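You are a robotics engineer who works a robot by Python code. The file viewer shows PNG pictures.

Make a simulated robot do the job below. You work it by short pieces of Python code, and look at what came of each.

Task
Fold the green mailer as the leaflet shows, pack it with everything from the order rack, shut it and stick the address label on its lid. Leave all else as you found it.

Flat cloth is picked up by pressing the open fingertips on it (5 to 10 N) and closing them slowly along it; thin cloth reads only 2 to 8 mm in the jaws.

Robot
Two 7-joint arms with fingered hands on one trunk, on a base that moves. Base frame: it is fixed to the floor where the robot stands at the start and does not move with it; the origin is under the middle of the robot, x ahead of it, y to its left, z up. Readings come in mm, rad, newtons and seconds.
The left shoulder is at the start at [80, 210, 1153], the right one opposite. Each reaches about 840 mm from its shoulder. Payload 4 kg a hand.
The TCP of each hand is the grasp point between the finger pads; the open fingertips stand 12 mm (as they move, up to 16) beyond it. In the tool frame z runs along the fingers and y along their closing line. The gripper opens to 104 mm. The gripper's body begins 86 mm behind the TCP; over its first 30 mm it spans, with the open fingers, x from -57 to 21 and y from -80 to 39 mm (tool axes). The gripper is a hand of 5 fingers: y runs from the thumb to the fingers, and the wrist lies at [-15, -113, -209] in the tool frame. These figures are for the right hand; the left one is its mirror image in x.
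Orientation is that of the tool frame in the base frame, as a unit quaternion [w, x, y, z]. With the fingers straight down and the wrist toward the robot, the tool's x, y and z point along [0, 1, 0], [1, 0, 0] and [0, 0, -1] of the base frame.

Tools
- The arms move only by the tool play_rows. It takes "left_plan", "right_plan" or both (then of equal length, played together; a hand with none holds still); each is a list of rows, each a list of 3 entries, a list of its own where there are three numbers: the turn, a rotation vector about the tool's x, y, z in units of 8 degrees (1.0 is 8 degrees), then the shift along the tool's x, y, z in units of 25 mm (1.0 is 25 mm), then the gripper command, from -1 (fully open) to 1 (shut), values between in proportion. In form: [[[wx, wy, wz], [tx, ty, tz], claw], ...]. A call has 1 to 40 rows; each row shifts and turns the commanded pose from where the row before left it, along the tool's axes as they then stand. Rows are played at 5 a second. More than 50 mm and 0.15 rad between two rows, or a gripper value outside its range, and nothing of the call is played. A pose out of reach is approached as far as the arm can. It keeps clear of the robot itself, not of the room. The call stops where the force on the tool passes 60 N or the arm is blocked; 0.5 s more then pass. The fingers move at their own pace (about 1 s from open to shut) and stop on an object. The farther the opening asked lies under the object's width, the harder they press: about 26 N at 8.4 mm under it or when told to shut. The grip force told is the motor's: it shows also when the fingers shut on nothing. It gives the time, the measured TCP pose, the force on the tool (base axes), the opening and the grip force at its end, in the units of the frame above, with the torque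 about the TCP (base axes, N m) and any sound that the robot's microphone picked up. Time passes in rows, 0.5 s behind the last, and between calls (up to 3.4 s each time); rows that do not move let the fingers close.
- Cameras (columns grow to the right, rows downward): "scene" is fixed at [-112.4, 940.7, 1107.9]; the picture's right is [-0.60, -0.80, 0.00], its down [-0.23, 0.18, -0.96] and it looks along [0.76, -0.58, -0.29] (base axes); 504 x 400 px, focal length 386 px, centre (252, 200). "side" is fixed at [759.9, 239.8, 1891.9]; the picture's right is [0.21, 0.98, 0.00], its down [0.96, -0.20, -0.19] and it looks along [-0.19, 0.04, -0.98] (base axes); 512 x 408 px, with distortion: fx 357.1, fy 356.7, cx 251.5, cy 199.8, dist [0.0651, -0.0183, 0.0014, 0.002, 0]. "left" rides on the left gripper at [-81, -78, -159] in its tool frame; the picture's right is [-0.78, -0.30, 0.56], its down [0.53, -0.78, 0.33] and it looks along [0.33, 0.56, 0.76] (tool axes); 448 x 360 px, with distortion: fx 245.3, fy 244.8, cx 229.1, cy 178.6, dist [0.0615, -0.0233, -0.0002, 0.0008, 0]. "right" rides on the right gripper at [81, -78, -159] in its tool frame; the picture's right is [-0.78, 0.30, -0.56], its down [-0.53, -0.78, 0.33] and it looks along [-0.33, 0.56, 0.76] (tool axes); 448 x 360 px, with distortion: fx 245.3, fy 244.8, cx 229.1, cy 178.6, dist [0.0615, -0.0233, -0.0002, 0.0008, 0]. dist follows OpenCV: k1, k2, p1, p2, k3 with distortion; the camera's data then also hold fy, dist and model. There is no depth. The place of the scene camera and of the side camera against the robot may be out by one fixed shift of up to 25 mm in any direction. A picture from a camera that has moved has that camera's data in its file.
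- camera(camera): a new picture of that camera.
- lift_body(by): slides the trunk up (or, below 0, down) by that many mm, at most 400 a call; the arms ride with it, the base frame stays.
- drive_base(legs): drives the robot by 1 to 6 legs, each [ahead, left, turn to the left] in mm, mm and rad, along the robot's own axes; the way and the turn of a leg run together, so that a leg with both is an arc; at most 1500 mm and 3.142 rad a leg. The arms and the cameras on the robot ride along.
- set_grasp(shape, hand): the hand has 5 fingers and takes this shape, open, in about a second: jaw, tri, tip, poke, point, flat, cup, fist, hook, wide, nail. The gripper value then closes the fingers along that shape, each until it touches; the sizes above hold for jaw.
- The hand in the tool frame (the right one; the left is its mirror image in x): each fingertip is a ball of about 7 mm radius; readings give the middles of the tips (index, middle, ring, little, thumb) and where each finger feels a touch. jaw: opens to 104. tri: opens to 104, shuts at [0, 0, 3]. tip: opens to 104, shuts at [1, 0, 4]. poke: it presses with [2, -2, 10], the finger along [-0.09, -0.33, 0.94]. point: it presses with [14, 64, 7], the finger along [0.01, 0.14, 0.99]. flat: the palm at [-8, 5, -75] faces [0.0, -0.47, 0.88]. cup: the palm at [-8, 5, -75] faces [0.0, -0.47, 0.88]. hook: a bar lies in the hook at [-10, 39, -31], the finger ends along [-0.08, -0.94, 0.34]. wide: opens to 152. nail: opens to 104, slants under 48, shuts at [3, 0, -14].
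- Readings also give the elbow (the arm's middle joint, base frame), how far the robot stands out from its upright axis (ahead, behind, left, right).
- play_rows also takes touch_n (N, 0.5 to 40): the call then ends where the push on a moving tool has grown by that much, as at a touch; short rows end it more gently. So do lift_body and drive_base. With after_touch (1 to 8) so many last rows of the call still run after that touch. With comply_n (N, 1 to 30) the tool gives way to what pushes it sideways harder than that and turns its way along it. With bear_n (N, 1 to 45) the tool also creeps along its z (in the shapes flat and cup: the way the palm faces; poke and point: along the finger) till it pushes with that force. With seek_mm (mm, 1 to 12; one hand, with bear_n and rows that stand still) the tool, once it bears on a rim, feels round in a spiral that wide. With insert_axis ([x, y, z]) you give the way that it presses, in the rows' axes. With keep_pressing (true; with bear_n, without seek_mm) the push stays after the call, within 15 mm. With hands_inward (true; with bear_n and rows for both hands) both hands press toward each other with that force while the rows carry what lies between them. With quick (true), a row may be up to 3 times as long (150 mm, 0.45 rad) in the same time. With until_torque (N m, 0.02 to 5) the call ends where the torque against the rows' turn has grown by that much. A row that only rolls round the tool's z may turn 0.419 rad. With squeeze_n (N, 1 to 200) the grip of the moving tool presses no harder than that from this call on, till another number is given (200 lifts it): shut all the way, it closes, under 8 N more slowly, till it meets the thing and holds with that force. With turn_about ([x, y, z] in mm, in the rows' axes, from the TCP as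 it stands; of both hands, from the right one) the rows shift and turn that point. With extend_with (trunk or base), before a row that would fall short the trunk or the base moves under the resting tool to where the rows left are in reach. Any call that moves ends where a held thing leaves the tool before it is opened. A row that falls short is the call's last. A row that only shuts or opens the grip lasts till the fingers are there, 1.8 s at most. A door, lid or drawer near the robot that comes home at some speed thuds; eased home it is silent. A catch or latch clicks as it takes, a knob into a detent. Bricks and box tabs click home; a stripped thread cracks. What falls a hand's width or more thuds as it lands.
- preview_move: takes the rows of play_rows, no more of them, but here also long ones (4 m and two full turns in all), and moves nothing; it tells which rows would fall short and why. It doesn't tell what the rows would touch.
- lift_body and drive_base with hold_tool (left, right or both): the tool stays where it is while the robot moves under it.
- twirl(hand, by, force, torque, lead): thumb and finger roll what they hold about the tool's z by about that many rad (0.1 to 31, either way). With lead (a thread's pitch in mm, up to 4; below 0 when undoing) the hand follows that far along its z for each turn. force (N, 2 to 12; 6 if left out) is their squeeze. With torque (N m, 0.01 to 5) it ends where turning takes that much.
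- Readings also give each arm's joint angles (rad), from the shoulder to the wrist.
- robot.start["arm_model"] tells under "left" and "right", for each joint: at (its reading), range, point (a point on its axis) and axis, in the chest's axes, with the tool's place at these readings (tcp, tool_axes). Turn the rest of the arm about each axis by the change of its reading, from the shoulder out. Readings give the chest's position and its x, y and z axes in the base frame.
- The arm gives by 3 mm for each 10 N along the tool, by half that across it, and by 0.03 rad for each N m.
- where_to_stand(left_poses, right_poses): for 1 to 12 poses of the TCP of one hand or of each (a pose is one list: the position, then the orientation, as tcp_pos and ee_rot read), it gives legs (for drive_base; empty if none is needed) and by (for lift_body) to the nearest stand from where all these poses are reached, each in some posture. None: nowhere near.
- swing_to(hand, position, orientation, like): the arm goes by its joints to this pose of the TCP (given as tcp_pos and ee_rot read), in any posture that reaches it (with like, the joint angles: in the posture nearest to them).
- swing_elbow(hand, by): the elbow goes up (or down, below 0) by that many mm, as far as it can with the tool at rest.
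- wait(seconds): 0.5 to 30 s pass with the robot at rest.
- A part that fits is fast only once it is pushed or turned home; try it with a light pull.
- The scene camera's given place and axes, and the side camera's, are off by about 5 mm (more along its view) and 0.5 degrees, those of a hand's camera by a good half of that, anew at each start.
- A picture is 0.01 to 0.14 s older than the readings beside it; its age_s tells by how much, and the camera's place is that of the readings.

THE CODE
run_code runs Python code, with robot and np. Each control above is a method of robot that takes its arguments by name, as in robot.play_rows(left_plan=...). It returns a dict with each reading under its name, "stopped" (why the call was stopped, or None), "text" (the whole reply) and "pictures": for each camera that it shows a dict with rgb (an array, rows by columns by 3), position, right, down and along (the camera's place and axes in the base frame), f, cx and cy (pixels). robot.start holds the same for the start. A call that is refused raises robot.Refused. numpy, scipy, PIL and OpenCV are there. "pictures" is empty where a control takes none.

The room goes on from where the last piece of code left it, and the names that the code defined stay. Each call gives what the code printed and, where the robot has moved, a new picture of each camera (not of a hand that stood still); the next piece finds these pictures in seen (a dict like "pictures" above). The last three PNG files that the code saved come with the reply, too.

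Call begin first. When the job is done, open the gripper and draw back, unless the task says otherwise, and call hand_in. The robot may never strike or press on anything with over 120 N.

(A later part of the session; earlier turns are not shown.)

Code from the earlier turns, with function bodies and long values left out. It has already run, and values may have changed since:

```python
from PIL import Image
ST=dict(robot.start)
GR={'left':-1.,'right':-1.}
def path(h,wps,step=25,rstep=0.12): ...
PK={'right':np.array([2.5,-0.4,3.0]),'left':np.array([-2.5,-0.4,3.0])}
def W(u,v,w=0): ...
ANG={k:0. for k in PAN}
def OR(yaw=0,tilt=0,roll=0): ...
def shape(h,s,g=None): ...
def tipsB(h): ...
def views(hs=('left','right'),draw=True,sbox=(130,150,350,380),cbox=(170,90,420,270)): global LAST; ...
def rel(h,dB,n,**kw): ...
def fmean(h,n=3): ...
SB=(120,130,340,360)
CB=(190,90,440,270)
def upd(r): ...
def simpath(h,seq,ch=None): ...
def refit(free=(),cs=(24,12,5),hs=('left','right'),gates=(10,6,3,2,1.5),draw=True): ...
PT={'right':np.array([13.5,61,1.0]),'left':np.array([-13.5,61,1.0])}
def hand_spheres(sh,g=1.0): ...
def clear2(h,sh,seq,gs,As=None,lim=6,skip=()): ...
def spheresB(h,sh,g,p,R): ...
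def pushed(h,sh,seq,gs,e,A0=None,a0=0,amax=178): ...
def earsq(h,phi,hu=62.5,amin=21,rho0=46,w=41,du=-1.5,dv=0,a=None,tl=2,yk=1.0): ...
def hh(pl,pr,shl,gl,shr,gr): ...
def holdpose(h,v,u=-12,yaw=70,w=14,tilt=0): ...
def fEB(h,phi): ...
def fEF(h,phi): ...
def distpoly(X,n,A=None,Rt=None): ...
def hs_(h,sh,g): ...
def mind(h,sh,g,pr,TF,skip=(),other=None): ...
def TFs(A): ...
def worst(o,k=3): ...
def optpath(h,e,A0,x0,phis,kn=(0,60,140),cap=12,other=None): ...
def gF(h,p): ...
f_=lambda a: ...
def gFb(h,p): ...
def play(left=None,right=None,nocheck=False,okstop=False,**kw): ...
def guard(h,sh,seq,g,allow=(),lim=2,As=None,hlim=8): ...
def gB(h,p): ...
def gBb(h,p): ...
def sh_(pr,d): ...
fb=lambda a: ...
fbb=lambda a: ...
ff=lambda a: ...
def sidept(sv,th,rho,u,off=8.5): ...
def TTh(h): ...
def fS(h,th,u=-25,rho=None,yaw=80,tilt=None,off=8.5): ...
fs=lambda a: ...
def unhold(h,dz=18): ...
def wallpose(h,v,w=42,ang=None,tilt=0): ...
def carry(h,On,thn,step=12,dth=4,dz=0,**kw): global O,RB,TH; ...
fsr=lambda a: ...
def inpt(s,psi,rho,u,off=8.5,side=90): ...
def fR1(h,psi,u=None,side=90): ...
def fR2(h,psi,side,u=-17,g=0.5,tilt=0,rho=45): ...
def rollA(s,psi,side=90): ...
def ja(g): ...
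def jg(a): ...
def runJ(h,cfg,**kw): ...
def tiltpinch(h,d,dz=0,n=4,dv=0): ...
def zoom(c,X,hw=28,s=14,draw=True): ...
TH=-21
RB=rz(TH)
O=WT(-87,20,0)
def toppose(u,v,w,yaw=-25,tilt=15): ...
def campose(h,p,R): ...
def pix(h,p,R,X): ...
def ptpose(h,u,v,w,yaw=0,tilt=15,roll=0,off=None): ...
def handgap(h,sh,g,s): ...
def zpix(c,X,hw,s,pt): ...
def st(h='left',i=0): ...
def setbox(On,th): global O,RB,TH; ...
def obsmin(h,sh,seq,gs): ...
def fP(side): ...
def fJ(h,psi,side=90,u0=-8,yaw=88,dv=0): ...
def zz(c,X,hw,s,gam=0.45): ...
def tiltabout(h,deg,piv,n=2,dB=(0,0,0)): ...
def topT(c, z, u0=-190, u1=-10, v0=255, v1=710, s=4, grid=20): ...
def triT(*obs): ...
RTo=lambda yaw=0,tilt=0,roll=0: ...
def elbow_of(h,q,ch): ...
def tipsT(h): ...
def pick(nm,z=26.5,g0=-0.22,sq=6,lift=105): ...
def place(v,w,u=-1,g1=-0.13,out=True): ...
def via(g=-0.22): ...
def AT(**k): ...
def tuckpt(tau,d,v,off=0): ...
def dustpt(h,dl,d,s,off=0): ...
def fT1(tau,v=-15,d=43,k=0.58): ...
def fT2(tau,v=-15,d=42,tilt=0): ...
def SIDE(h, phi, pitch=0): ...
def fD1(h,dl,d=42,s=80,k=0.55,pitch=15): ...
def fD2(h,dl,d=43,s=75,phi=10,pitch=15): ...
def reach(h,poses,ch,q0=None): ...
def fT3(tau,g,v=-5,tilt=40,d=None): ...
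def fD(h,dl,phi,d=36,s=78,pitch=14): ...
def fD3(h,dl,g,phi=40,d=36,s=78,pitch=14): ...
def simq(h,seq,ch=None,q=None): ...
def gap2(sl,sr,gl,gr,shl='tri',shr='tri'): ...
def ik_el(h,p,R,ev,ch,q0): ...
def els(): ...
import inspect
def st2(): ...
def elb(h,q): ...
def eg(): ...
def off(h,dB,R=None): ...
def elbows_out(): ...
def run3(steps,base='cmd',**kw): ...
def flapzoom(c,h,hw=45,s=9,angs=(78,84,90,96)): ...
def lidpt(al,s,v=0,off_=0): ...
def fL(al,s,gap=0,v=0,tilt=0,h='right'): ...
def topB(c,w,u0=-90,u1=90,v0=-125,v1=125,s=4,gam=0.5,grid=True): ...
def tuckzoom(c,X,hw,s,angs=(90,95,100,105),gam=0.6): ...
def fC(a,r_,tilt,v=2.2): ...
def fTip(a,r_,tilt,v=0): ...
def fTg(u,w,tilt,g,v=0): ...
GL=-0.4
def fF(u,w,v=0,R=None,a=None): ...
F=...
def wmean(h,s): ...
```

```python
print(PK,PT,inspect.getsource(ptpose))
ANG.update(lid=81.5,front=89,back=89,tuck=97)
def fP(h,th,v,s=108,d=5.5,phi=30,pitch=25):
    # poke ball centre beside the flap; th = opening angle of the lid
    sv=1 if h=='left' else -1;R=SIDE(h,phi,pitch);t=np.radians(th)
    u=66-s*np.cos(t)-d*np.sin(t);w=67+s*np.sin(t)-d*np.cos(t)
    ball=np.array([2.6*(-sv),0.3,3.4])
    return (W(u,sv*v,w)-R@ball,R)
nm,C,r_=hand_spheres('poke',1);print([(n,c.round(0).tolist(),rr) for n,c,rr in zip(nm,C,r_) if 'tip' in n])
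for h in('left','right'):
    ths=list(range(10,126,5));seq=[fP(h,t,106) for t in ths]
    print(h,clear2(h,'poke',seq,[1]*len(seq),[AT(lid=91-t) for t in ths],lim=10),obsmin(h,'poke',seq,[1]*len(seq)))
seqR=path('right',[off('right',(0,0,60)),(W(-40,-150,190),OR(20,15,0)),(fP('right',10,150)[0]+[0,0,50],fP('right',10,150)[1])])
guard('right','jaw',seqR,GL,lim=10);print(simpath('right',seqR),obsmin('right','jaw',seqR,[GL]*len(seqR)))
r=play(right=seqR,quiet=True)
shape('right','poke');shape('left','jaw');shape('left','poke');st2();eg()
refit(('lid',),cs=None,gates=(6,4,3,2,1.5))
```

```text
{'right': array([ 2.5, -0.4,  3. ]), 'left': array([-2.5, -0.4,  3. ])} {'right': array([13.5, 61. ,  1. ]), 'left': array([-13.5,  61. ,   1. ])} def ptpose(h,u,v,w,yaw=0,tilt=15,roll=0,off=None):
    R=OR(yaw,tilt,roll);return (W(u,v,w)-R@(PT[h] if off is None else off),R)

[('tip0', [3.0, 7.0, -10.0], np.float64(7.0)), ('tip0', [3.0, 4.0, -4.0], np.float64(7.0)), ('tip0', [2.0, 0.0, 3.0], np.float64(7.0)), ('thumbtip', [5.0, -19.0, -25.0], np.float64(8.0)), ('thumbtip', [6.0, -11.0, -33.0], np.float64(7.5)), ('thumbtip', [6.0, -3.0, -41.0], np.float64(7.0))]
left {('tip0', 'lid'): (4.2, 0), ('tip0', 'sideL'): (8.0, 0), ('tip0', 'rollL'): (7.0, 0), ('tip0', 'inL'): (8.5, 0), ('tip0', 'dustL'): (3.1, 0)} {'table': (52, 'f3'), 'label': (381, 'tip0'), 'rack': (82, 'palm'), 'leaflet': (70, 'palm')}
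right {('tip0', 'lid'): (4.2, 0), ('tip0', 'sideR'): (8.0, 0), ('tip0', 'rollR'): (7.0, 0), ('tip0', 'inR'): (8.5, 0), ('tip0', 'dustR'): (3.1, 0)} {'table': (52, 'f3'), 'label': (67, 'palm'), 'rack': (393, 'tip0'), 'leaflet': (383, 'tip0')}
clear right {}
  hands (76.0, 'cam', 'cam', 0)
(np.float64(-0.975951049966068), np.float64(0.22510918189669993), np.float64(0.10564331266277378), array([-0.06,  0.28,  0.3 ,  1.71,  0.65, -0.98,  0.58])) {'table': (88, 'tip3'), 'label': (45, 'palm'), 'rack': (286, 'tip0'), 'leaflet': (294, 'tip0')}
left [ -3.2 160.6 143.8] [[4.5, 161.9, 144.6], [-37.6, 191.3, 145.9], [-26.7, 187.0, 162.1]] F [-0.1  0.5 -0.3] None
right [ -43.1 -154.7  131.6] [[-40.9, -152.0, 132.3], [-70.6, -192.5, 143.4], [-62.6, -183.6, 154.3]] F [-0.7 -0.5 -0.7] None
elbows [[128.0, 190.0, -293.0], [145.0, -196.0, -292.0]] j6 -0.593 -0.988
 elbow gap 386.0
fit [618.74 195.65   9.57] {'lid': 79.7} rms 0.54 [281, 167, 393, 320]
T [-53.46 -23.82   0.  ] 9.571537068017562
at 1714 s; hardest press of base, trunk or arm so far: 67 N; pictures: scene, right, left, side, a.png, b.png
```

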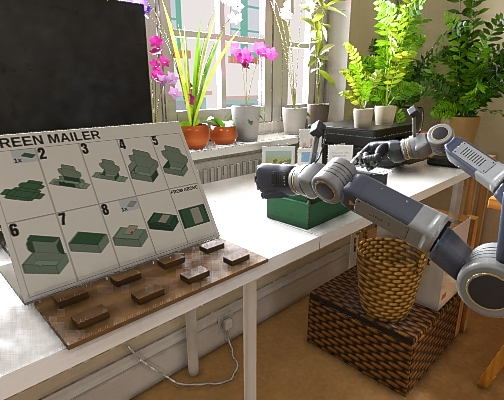

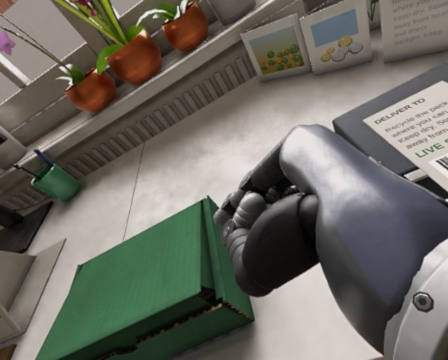

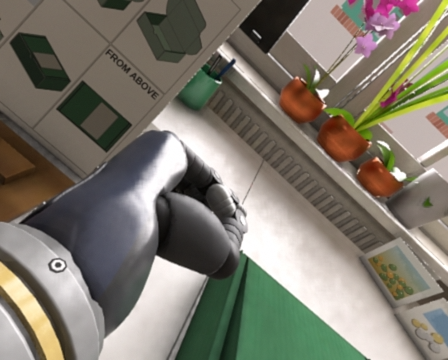

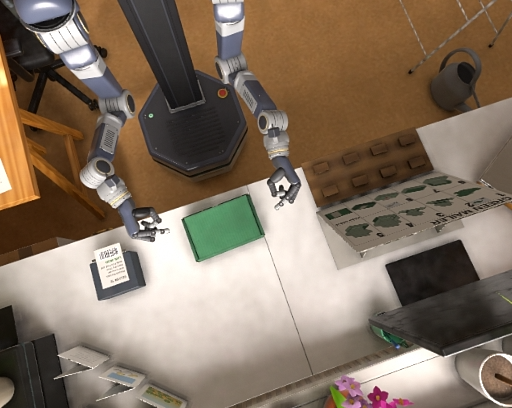

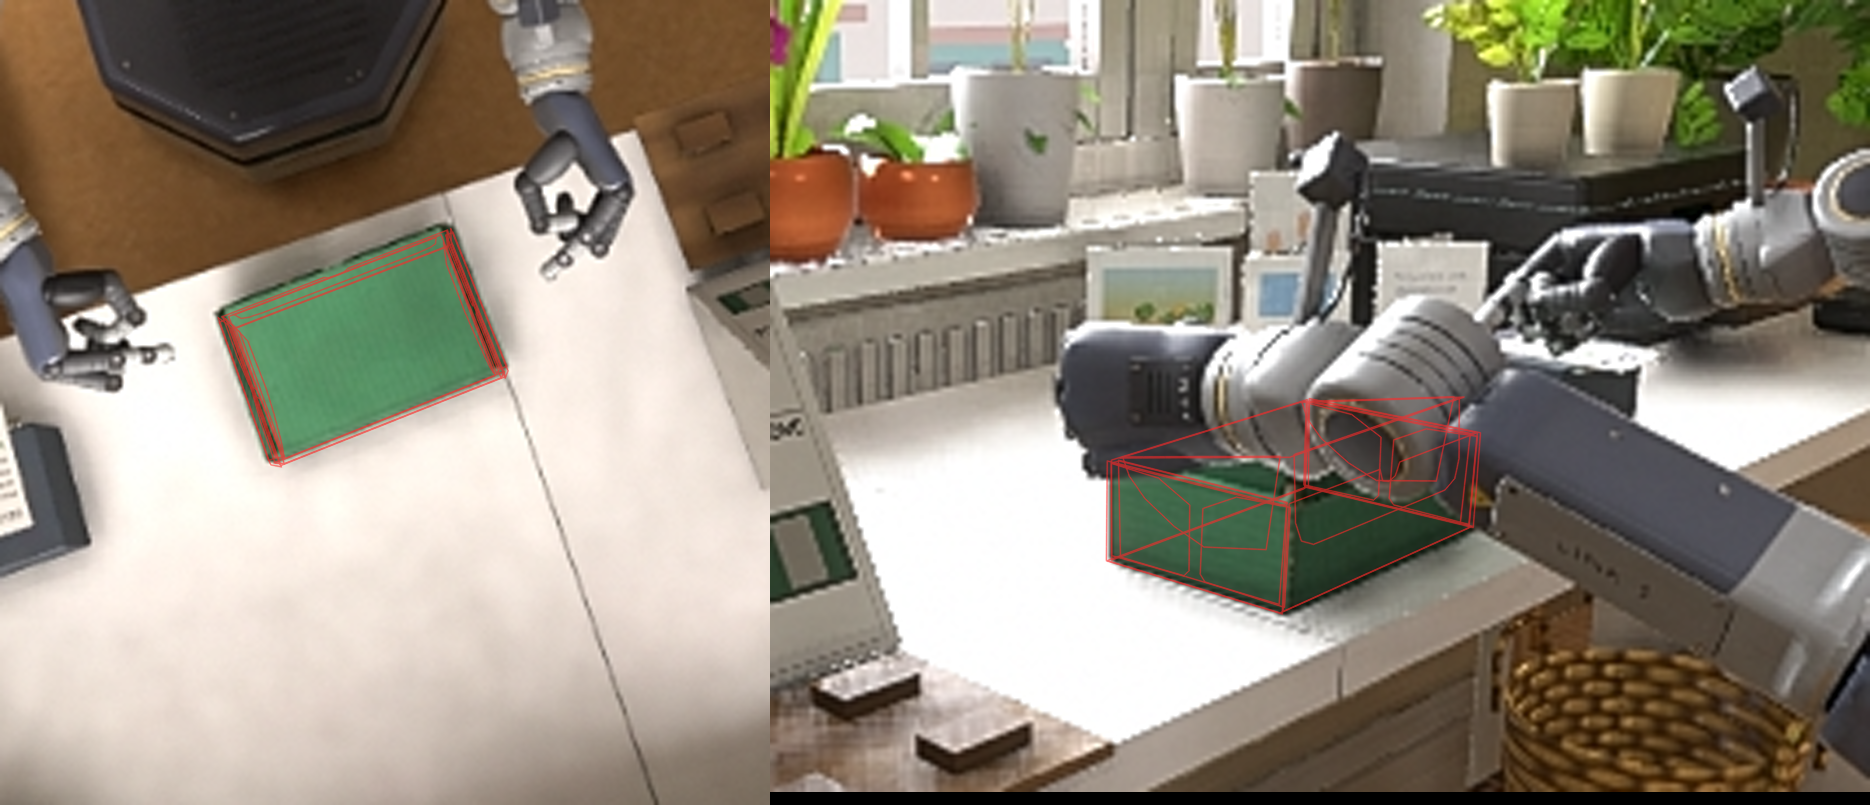

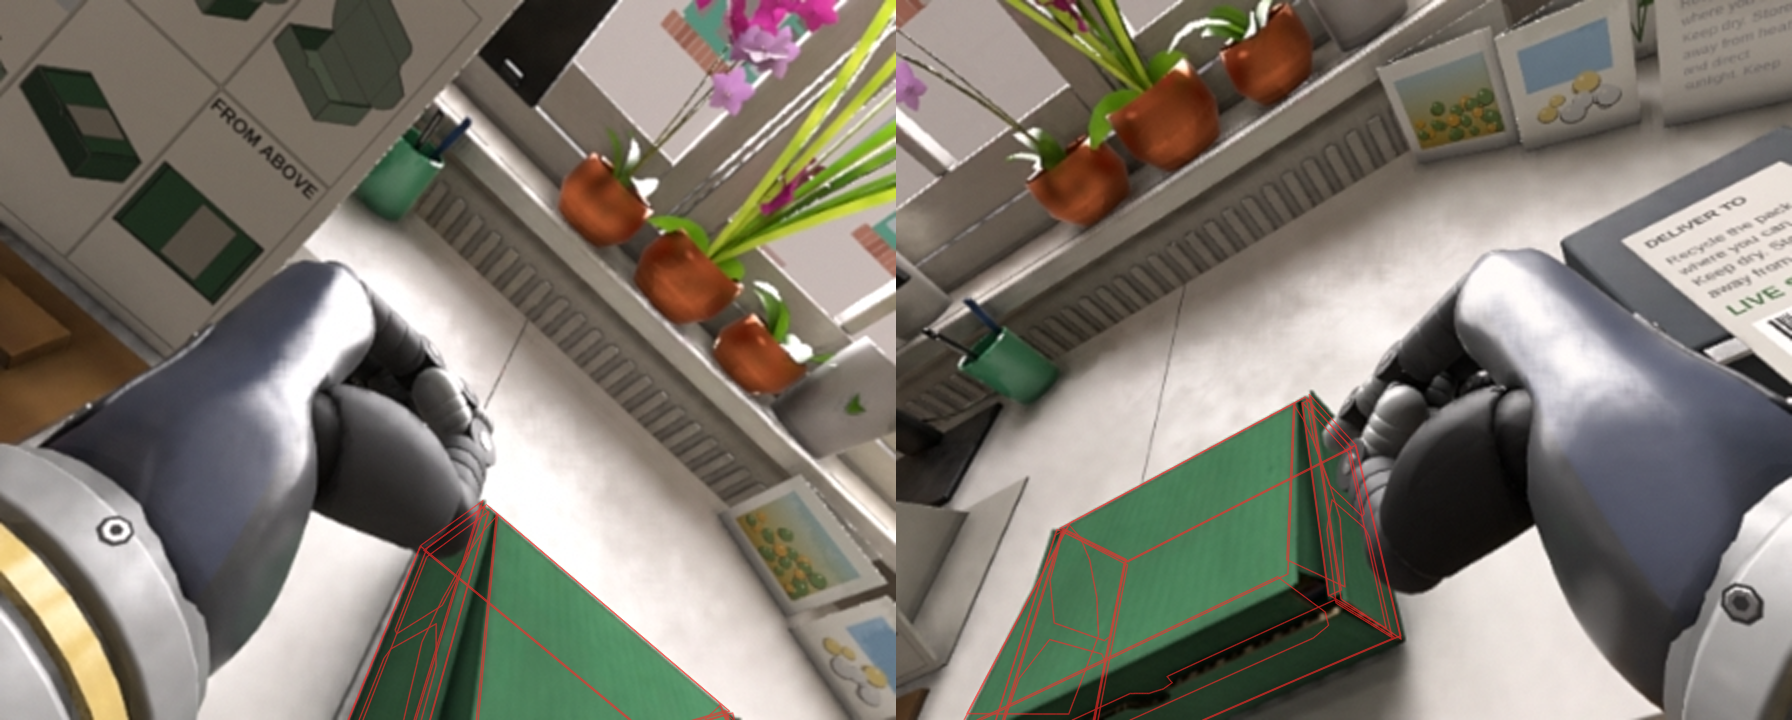

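```python
L=path('left',[(fP('left',10.5,135)[0]+[0,0,15],fP('left',10.5,135)[1]),fP('left',10.5,118)],step=14);Rr=path('right',[(fP('right',10.5,135)[0]+[0,0,15],fP('right',10.5,135)[1]),fP('right',10.5,118)],step=14)
guard('left','poke',L,1);guard('right','poke',Rr,1)
r=play(left=L,right=Rr,quiet=True);st2();eg();print(ST['left_fingertips'],ST['right_fingertips'],GR)
refit(('lid',),cs=None,gates=(4,3,2,1.5))
```

```text
clear left {}
  hands (257.8, 'tip0', 'tip0', 6)
clear right {}
  hands (274.7, 'tip0', 'tip0', 4)
left [-43.2 121.7  79.3] [[-42.0, 117.7, 80.6], [-69.4, 159.8, 90.5], [-62.7, 150.2, 101.9]] F [ 0.1  0.8 -0.1] None
right [ -44.9 -121.8   80.1] [[-42.7, -119.1, 80.8], [-72.5, -159.6, 91.7], [-64.5, -150.7, 102.7]] F [-0.7 -0.3  0.1] None
elbows [[101.0, 200.0, -301.0], [125.0, -198.0, -294.0]] j6 -0.714 -0.805
 elbow gap 399.0
[[-2.9, -1.0, 3.1], [9.4, -3.6, -46.5], [25.0, -7.3, -55.2], [37.8, -7.9, -62.1], [-5.9, -2.6, -40.8]] [[2.1, 0.6, 2.8], [-9.1, -4.9, -47.1], [-24.8, -7.3, -55.4], [-37.1, -8.7, -61.3], [5.8, -2.4, -41.1]] {'left': -1.0, 'right': -1.0}
fit [620.42 195.09  10.03] {'lid': 79.9} rms 0.56 [239, 197, 431, 384]
T [-51.87 -24.57   0.  ] 10.026997586153023
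at 1716 s; hardest press of base, trunk or arm so far: 67 N; pictures: scene, right, left, side, a.png, b.png
```

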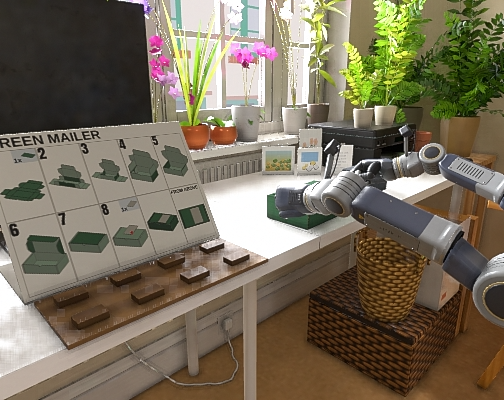

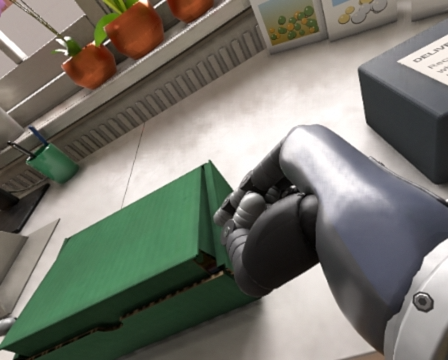

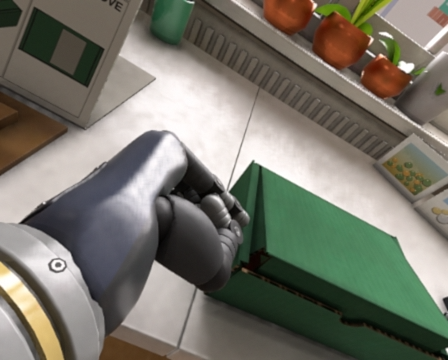

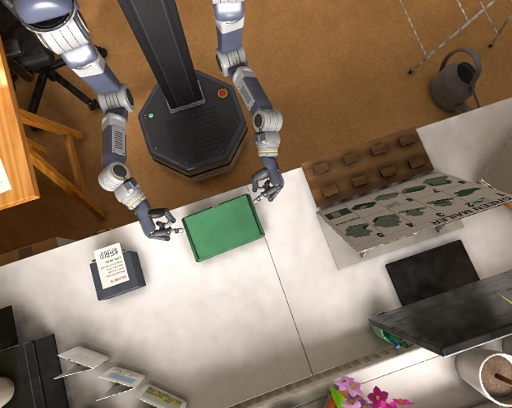

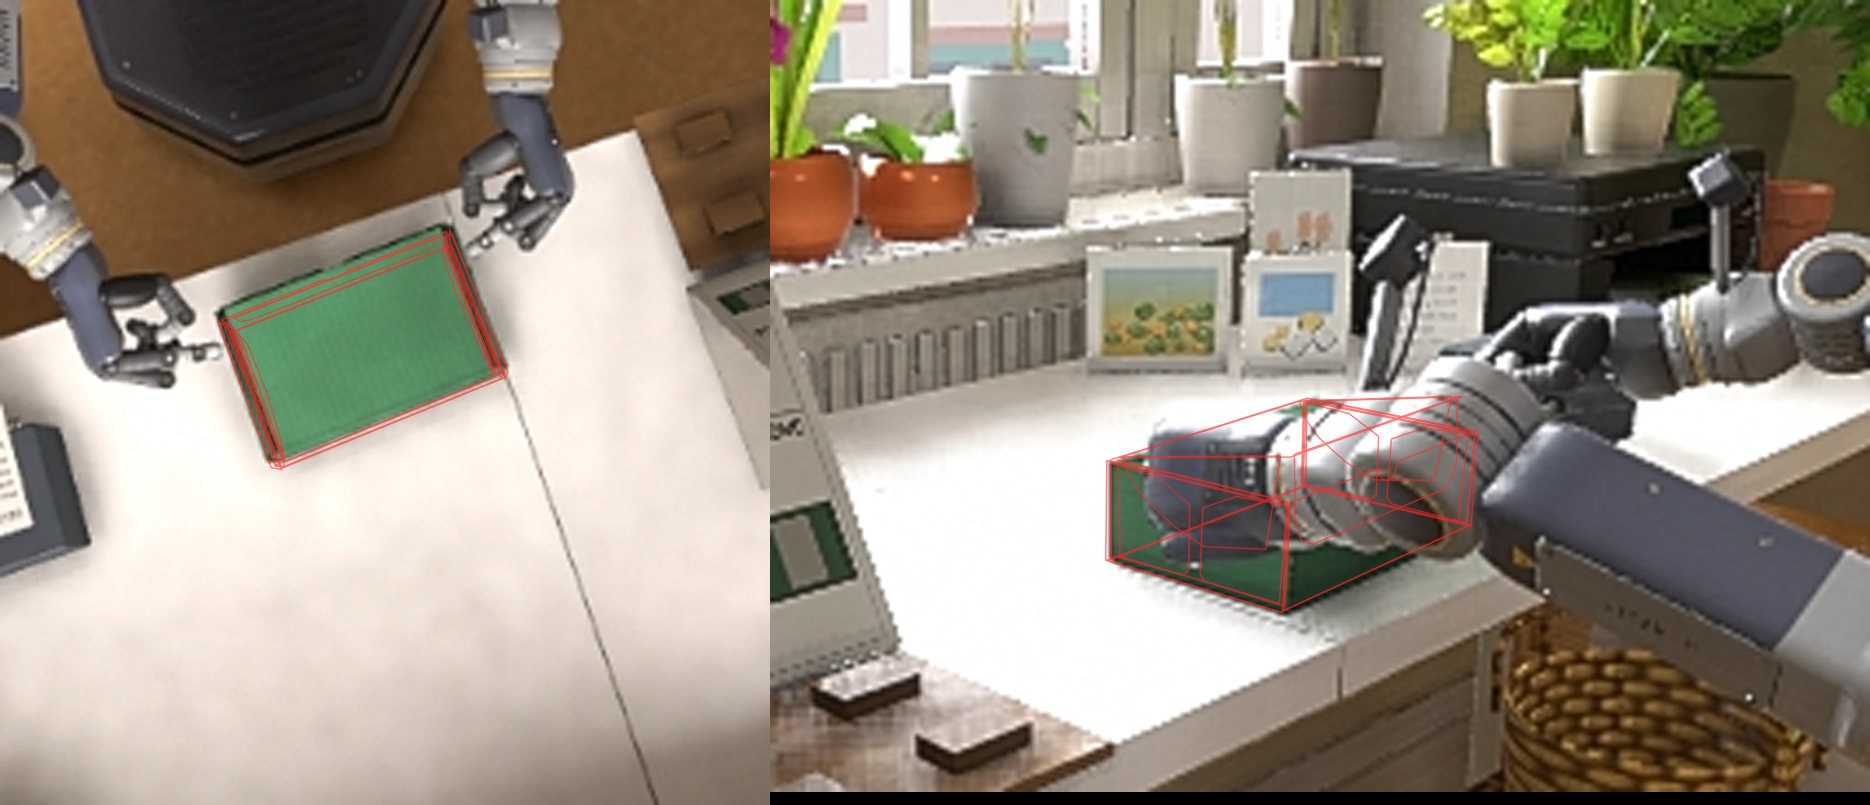

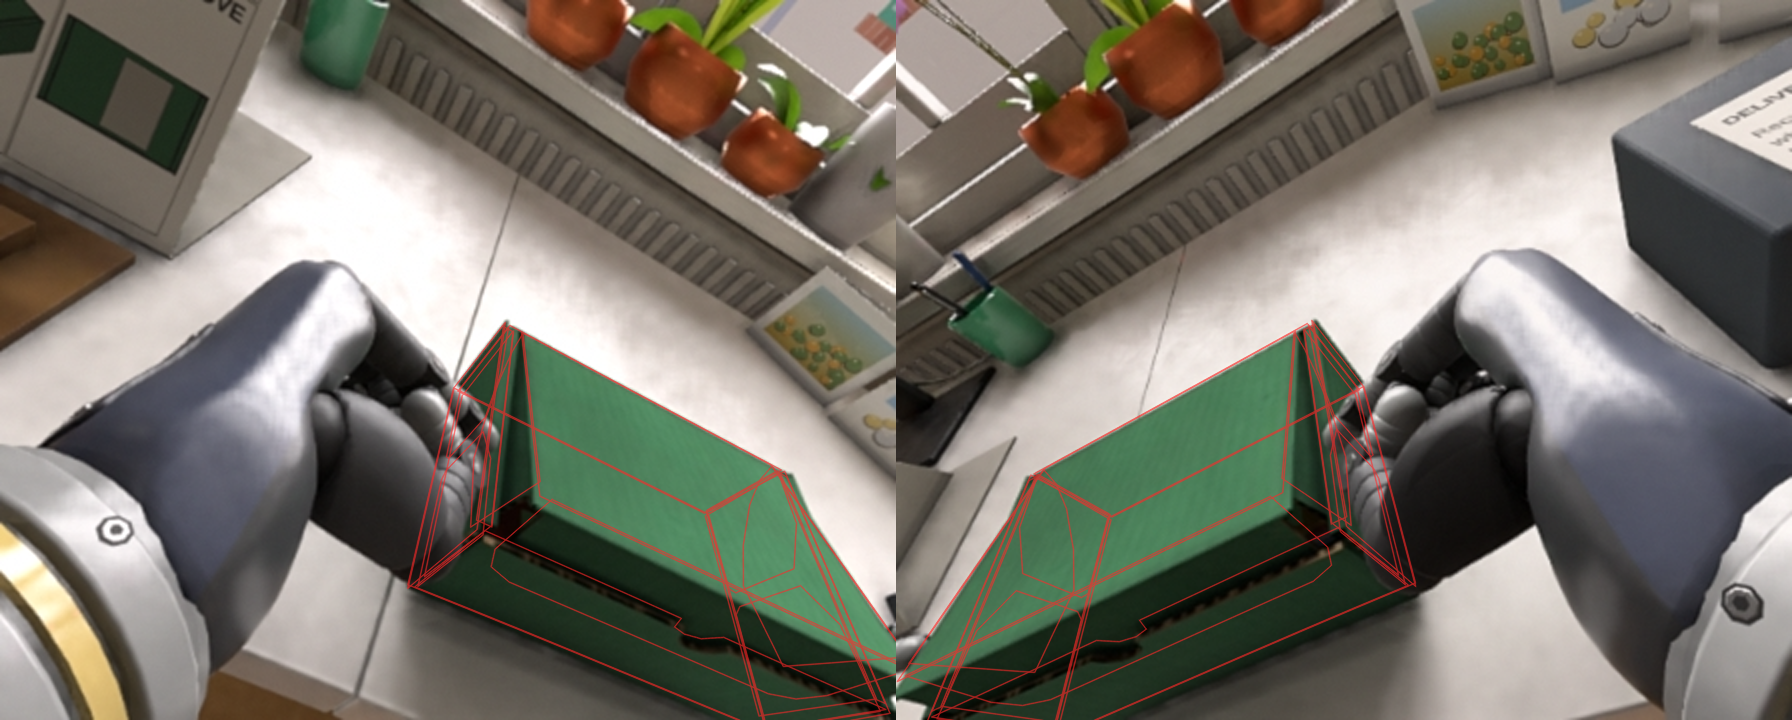

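```python
setbox((618.5,195.3,734.4),9.7)
vs=[115,112,109,107,105.5,104,103,102]
r=play(left=[fP('left',10.5,v,d=6.5) for v in vs],right=[fP('right',10.5,v,d=6.5) for v in vs],quiet=True);st2()
def fm2(n=4):
    r=upd(robot.play_rows(**{h+'_plan':[[[0,0,0],[0,0,0],GR[h]]]*n for h in('left','right')}));return [(np.array(r[h+'_mean force'])@RB).round(2).tolist() for h in('left','right')]
print(fm2())
views(sbox=SB,cbox=CB,draw=False)
```

```text
left [-44.5 105.7  79.8] [[-41.7, 103.6, 80.4], [-70.7, 143.9, 91.0], [-64.0, 134.3, 102.4]] F [-0.1  2.9  1.2] [[-4.0, 0.7, 9.1], None, None, None, None]
right [ -41.4 -108.2   78.6] [[-39.2, -105.5, 79.3], [-69.3, -145.8, 90.2], [-61.2, -136.9, 101.2]] F [ 0.8 -4.  -0.9] [[3.8, -0.5, 7.9], None, None, None, None]
[[-0.32, 3.1, 0.5], [-0.01, -3.0, 0.03]]
at 1719 s; hardest press of base, trunk or arm so far: 67 N; pictures: scene, right, left, side, a.png, b.png
```

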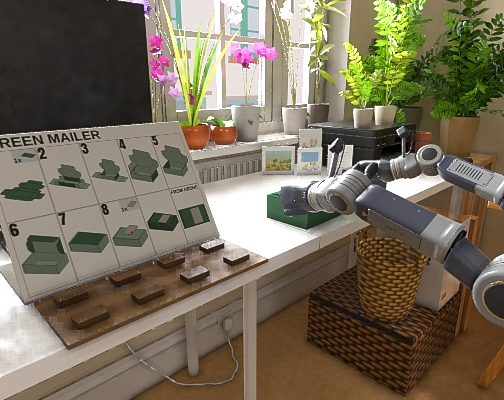

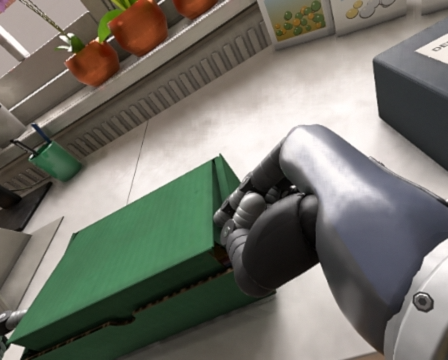

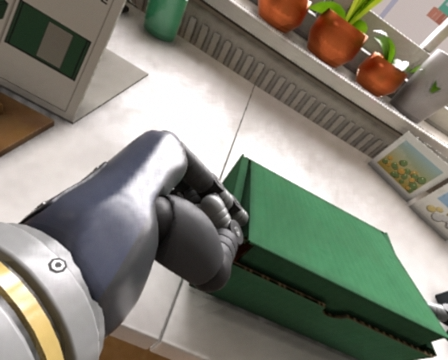

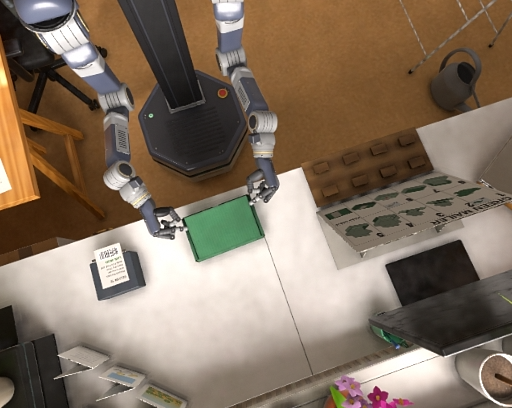

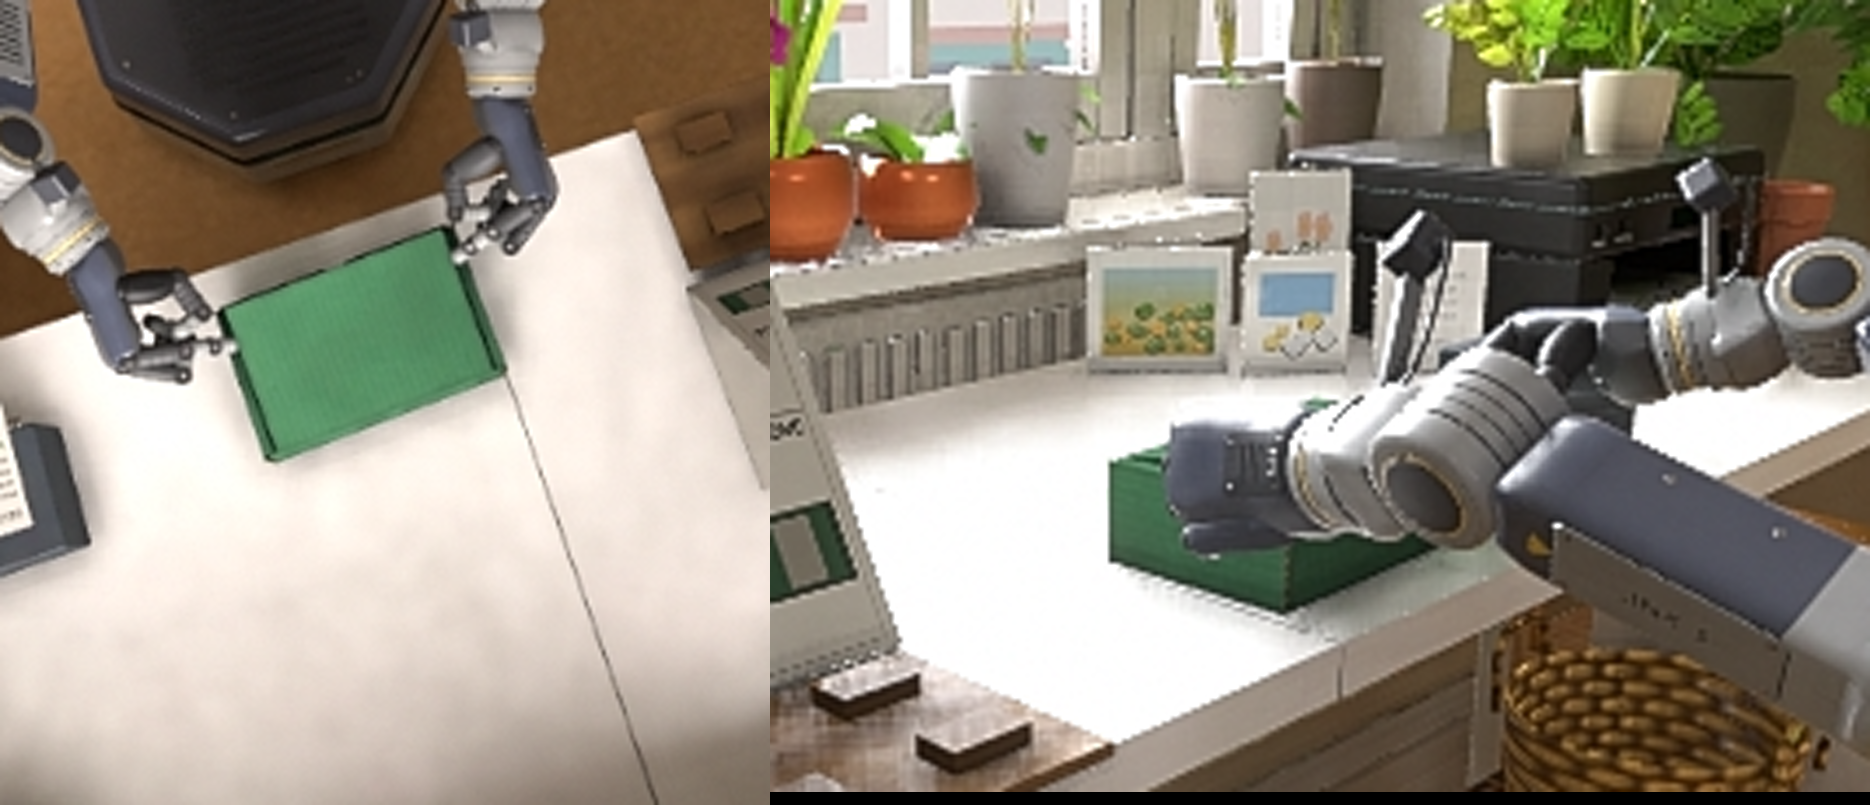

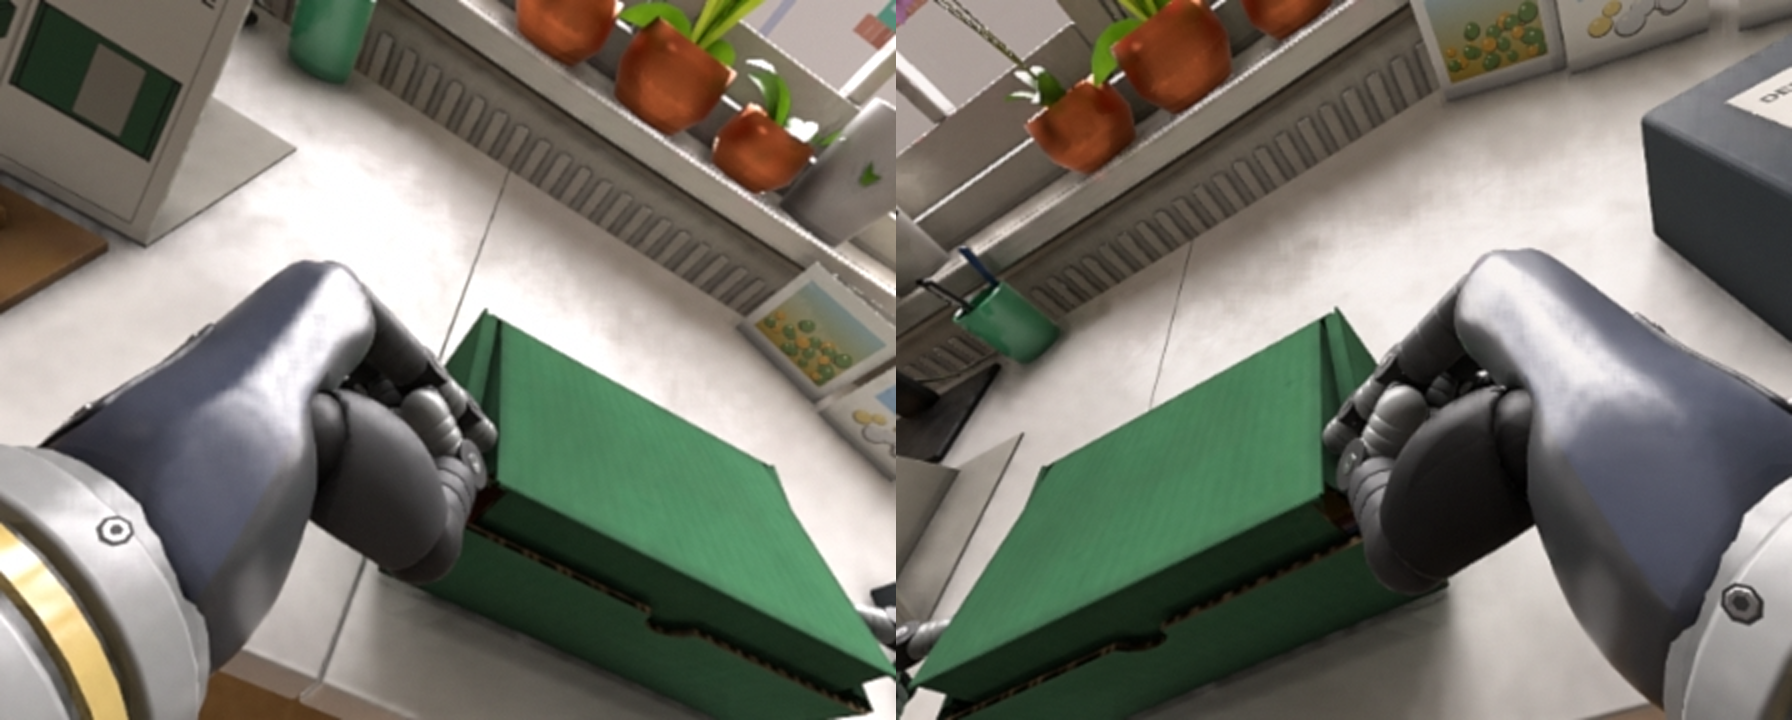

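```python
def arc2(ths,v=101.3,**kw):
    return play(left=[fP('left',t,v,d=6.5) for t in ths],right=[fP('right',t,v,d=6.5) for t in ths],quiet=True,base='cmd',**kw)
r=arc2(np.arange(11,27,2.5));print(fm2(6),[tipsB(h)[0].round(1).tolist() for h in('left','right')])
r=arc2(np.arange(29,48,3));print(fm2(6),[tipsB(h)[0].round(1).tolist() for h in('left','right')]);eg()
ANG['lid']=91-47
views(sbox=SB,cbox=CB)
```

```text
[[-0.0, 4.79, -0.41], [-0.05, -4.58, -0.21]] [[-35.9, 103.9, 110.1], [-32.9, -103.3, 109.7]]
[[-0.09, 3.38, -0.48], [0.17, -3.49, -1.0]] [[-11.8, 104.0, 141.2], [-7.8, -103.8, 139.6]]
elbows [[154.0, 187.0, -291.0], [170.0, -189.0, -281.0]] j6 -0.878 -0.927
 elbow gap 376.0
at 1726 s; hardest press of base, trunk or arm so far: 67 N; pictures: scene, right, left, side, a.png, b.png
```

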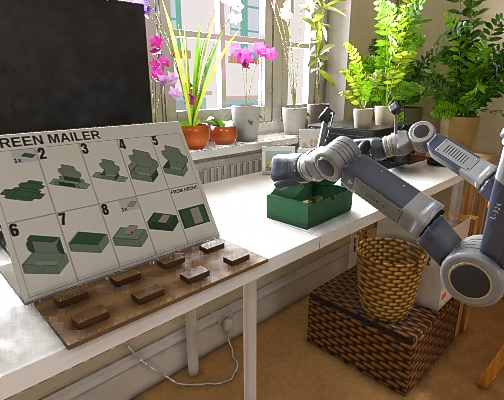

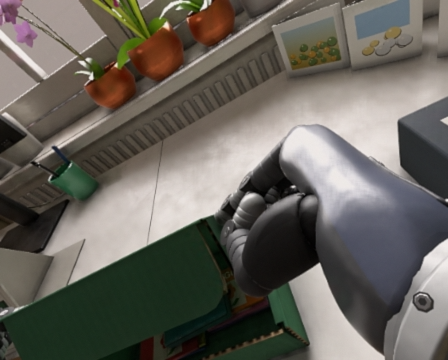

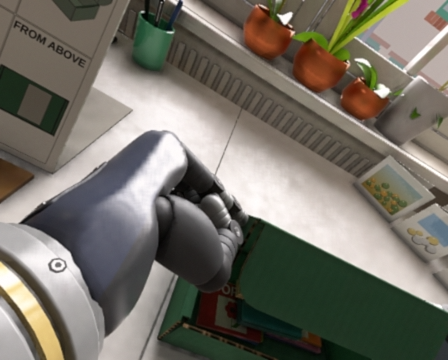

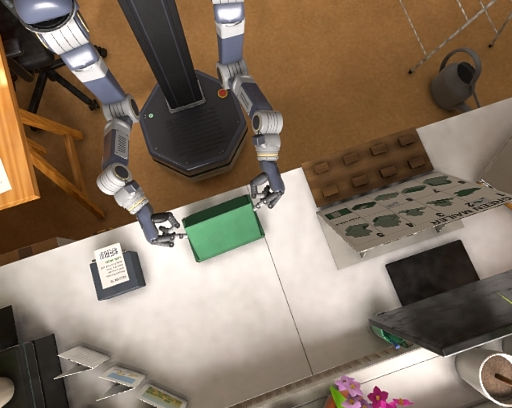

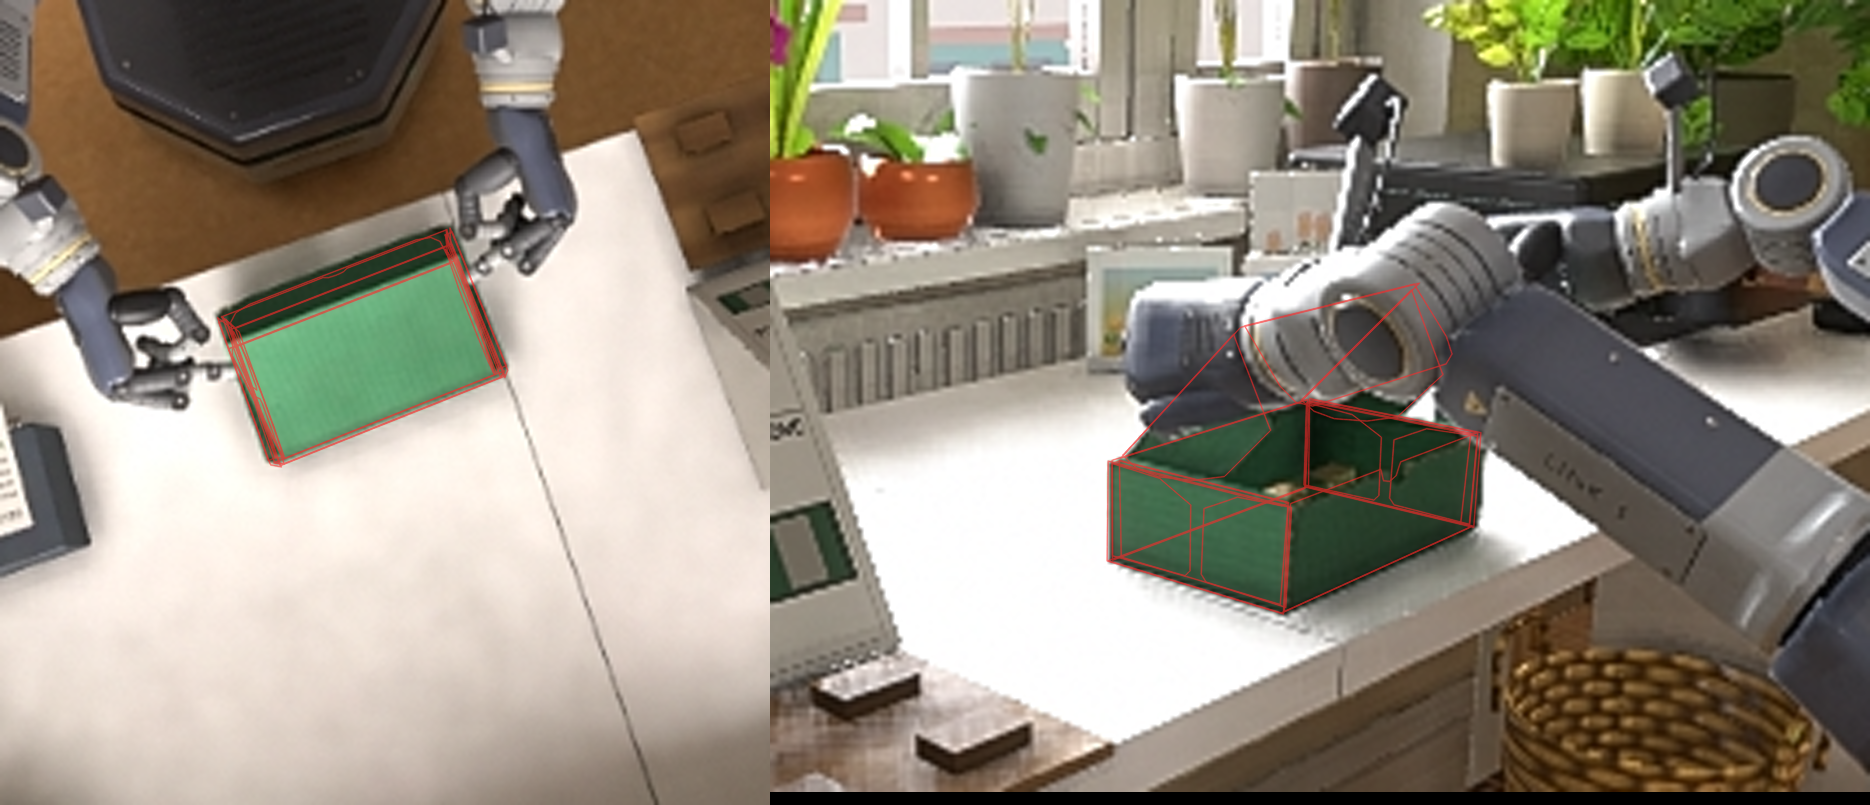

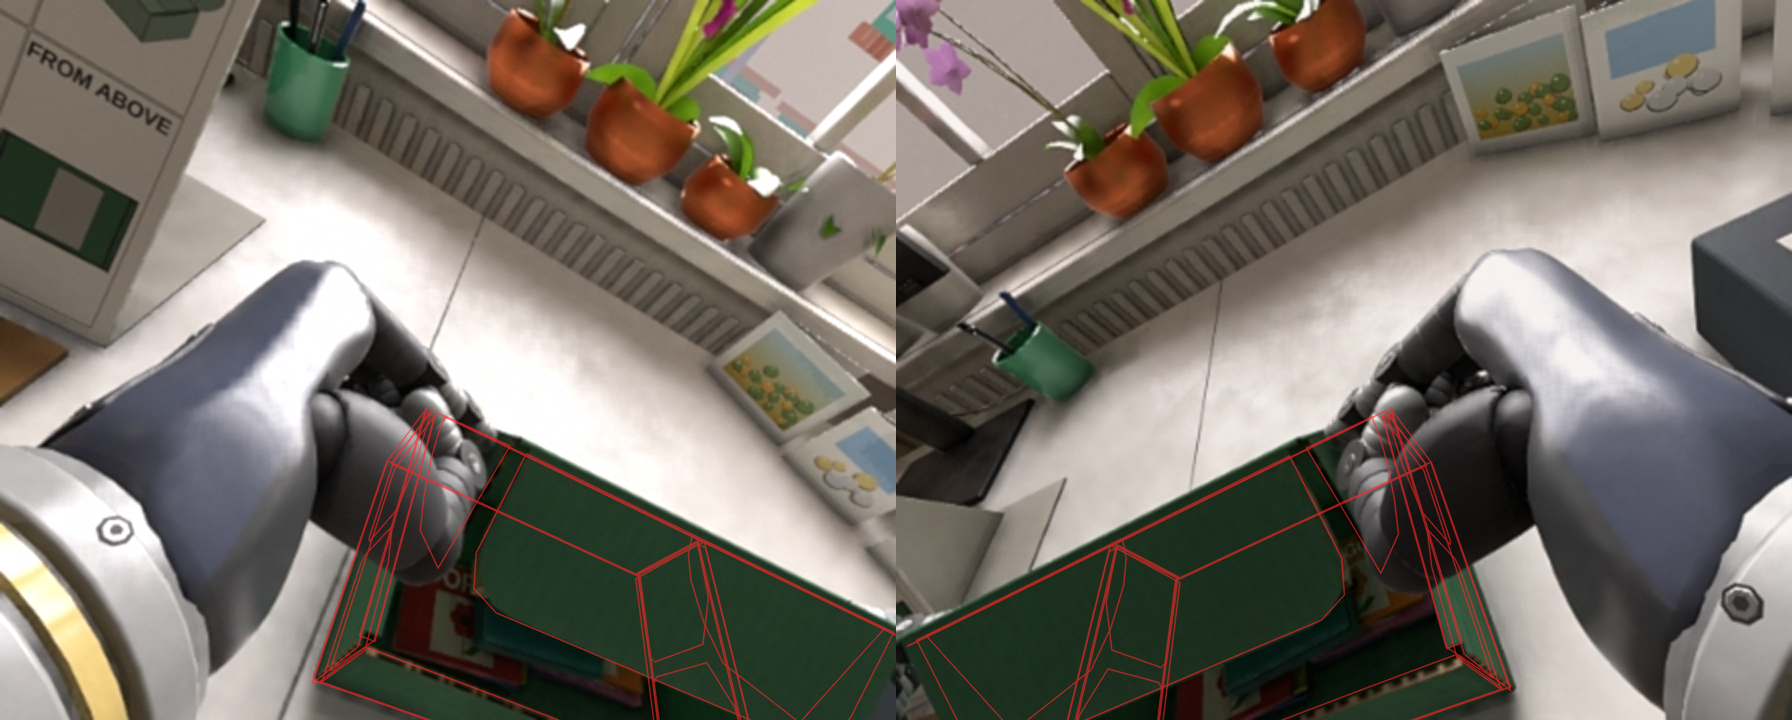

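```python
r=arc2(np.arange(50,66,3),v=101);print(fm2(8),[tipsB(h)[0].round(1).tolist() for h in('left','right')])
r=arc2(np.arange(68,84,3),v=101);print(fm2(8),[tipsB(h)[0].round(1).tolist() for h in('left','right')]);eg()
ANG['lid']=91-83
views(sbox=SB,cbox=CB)
```

```text
[[-0.26, 3.47, -0.97], [0.15, -3.64, -1.05]] [[12.7, 103.0, 164.3], [19.0, -103.1, 161.9]]
[[0.2, 4.03, -0.86], [0.04, -3.94, -1.02]] [[47.2, 104.1, 174.4], [50.1, -102.8, 171.9]]
elbows [[213.0, 177.0, -262.0], [230.0, -184.0, -256.0]] j6 -0.92 -0.944
 elbow gap 362.0
at 1733 s; hardest press of base, trunk or arm so far: 67 N; pictures: scene, right, left, side, a.png, b.png
```

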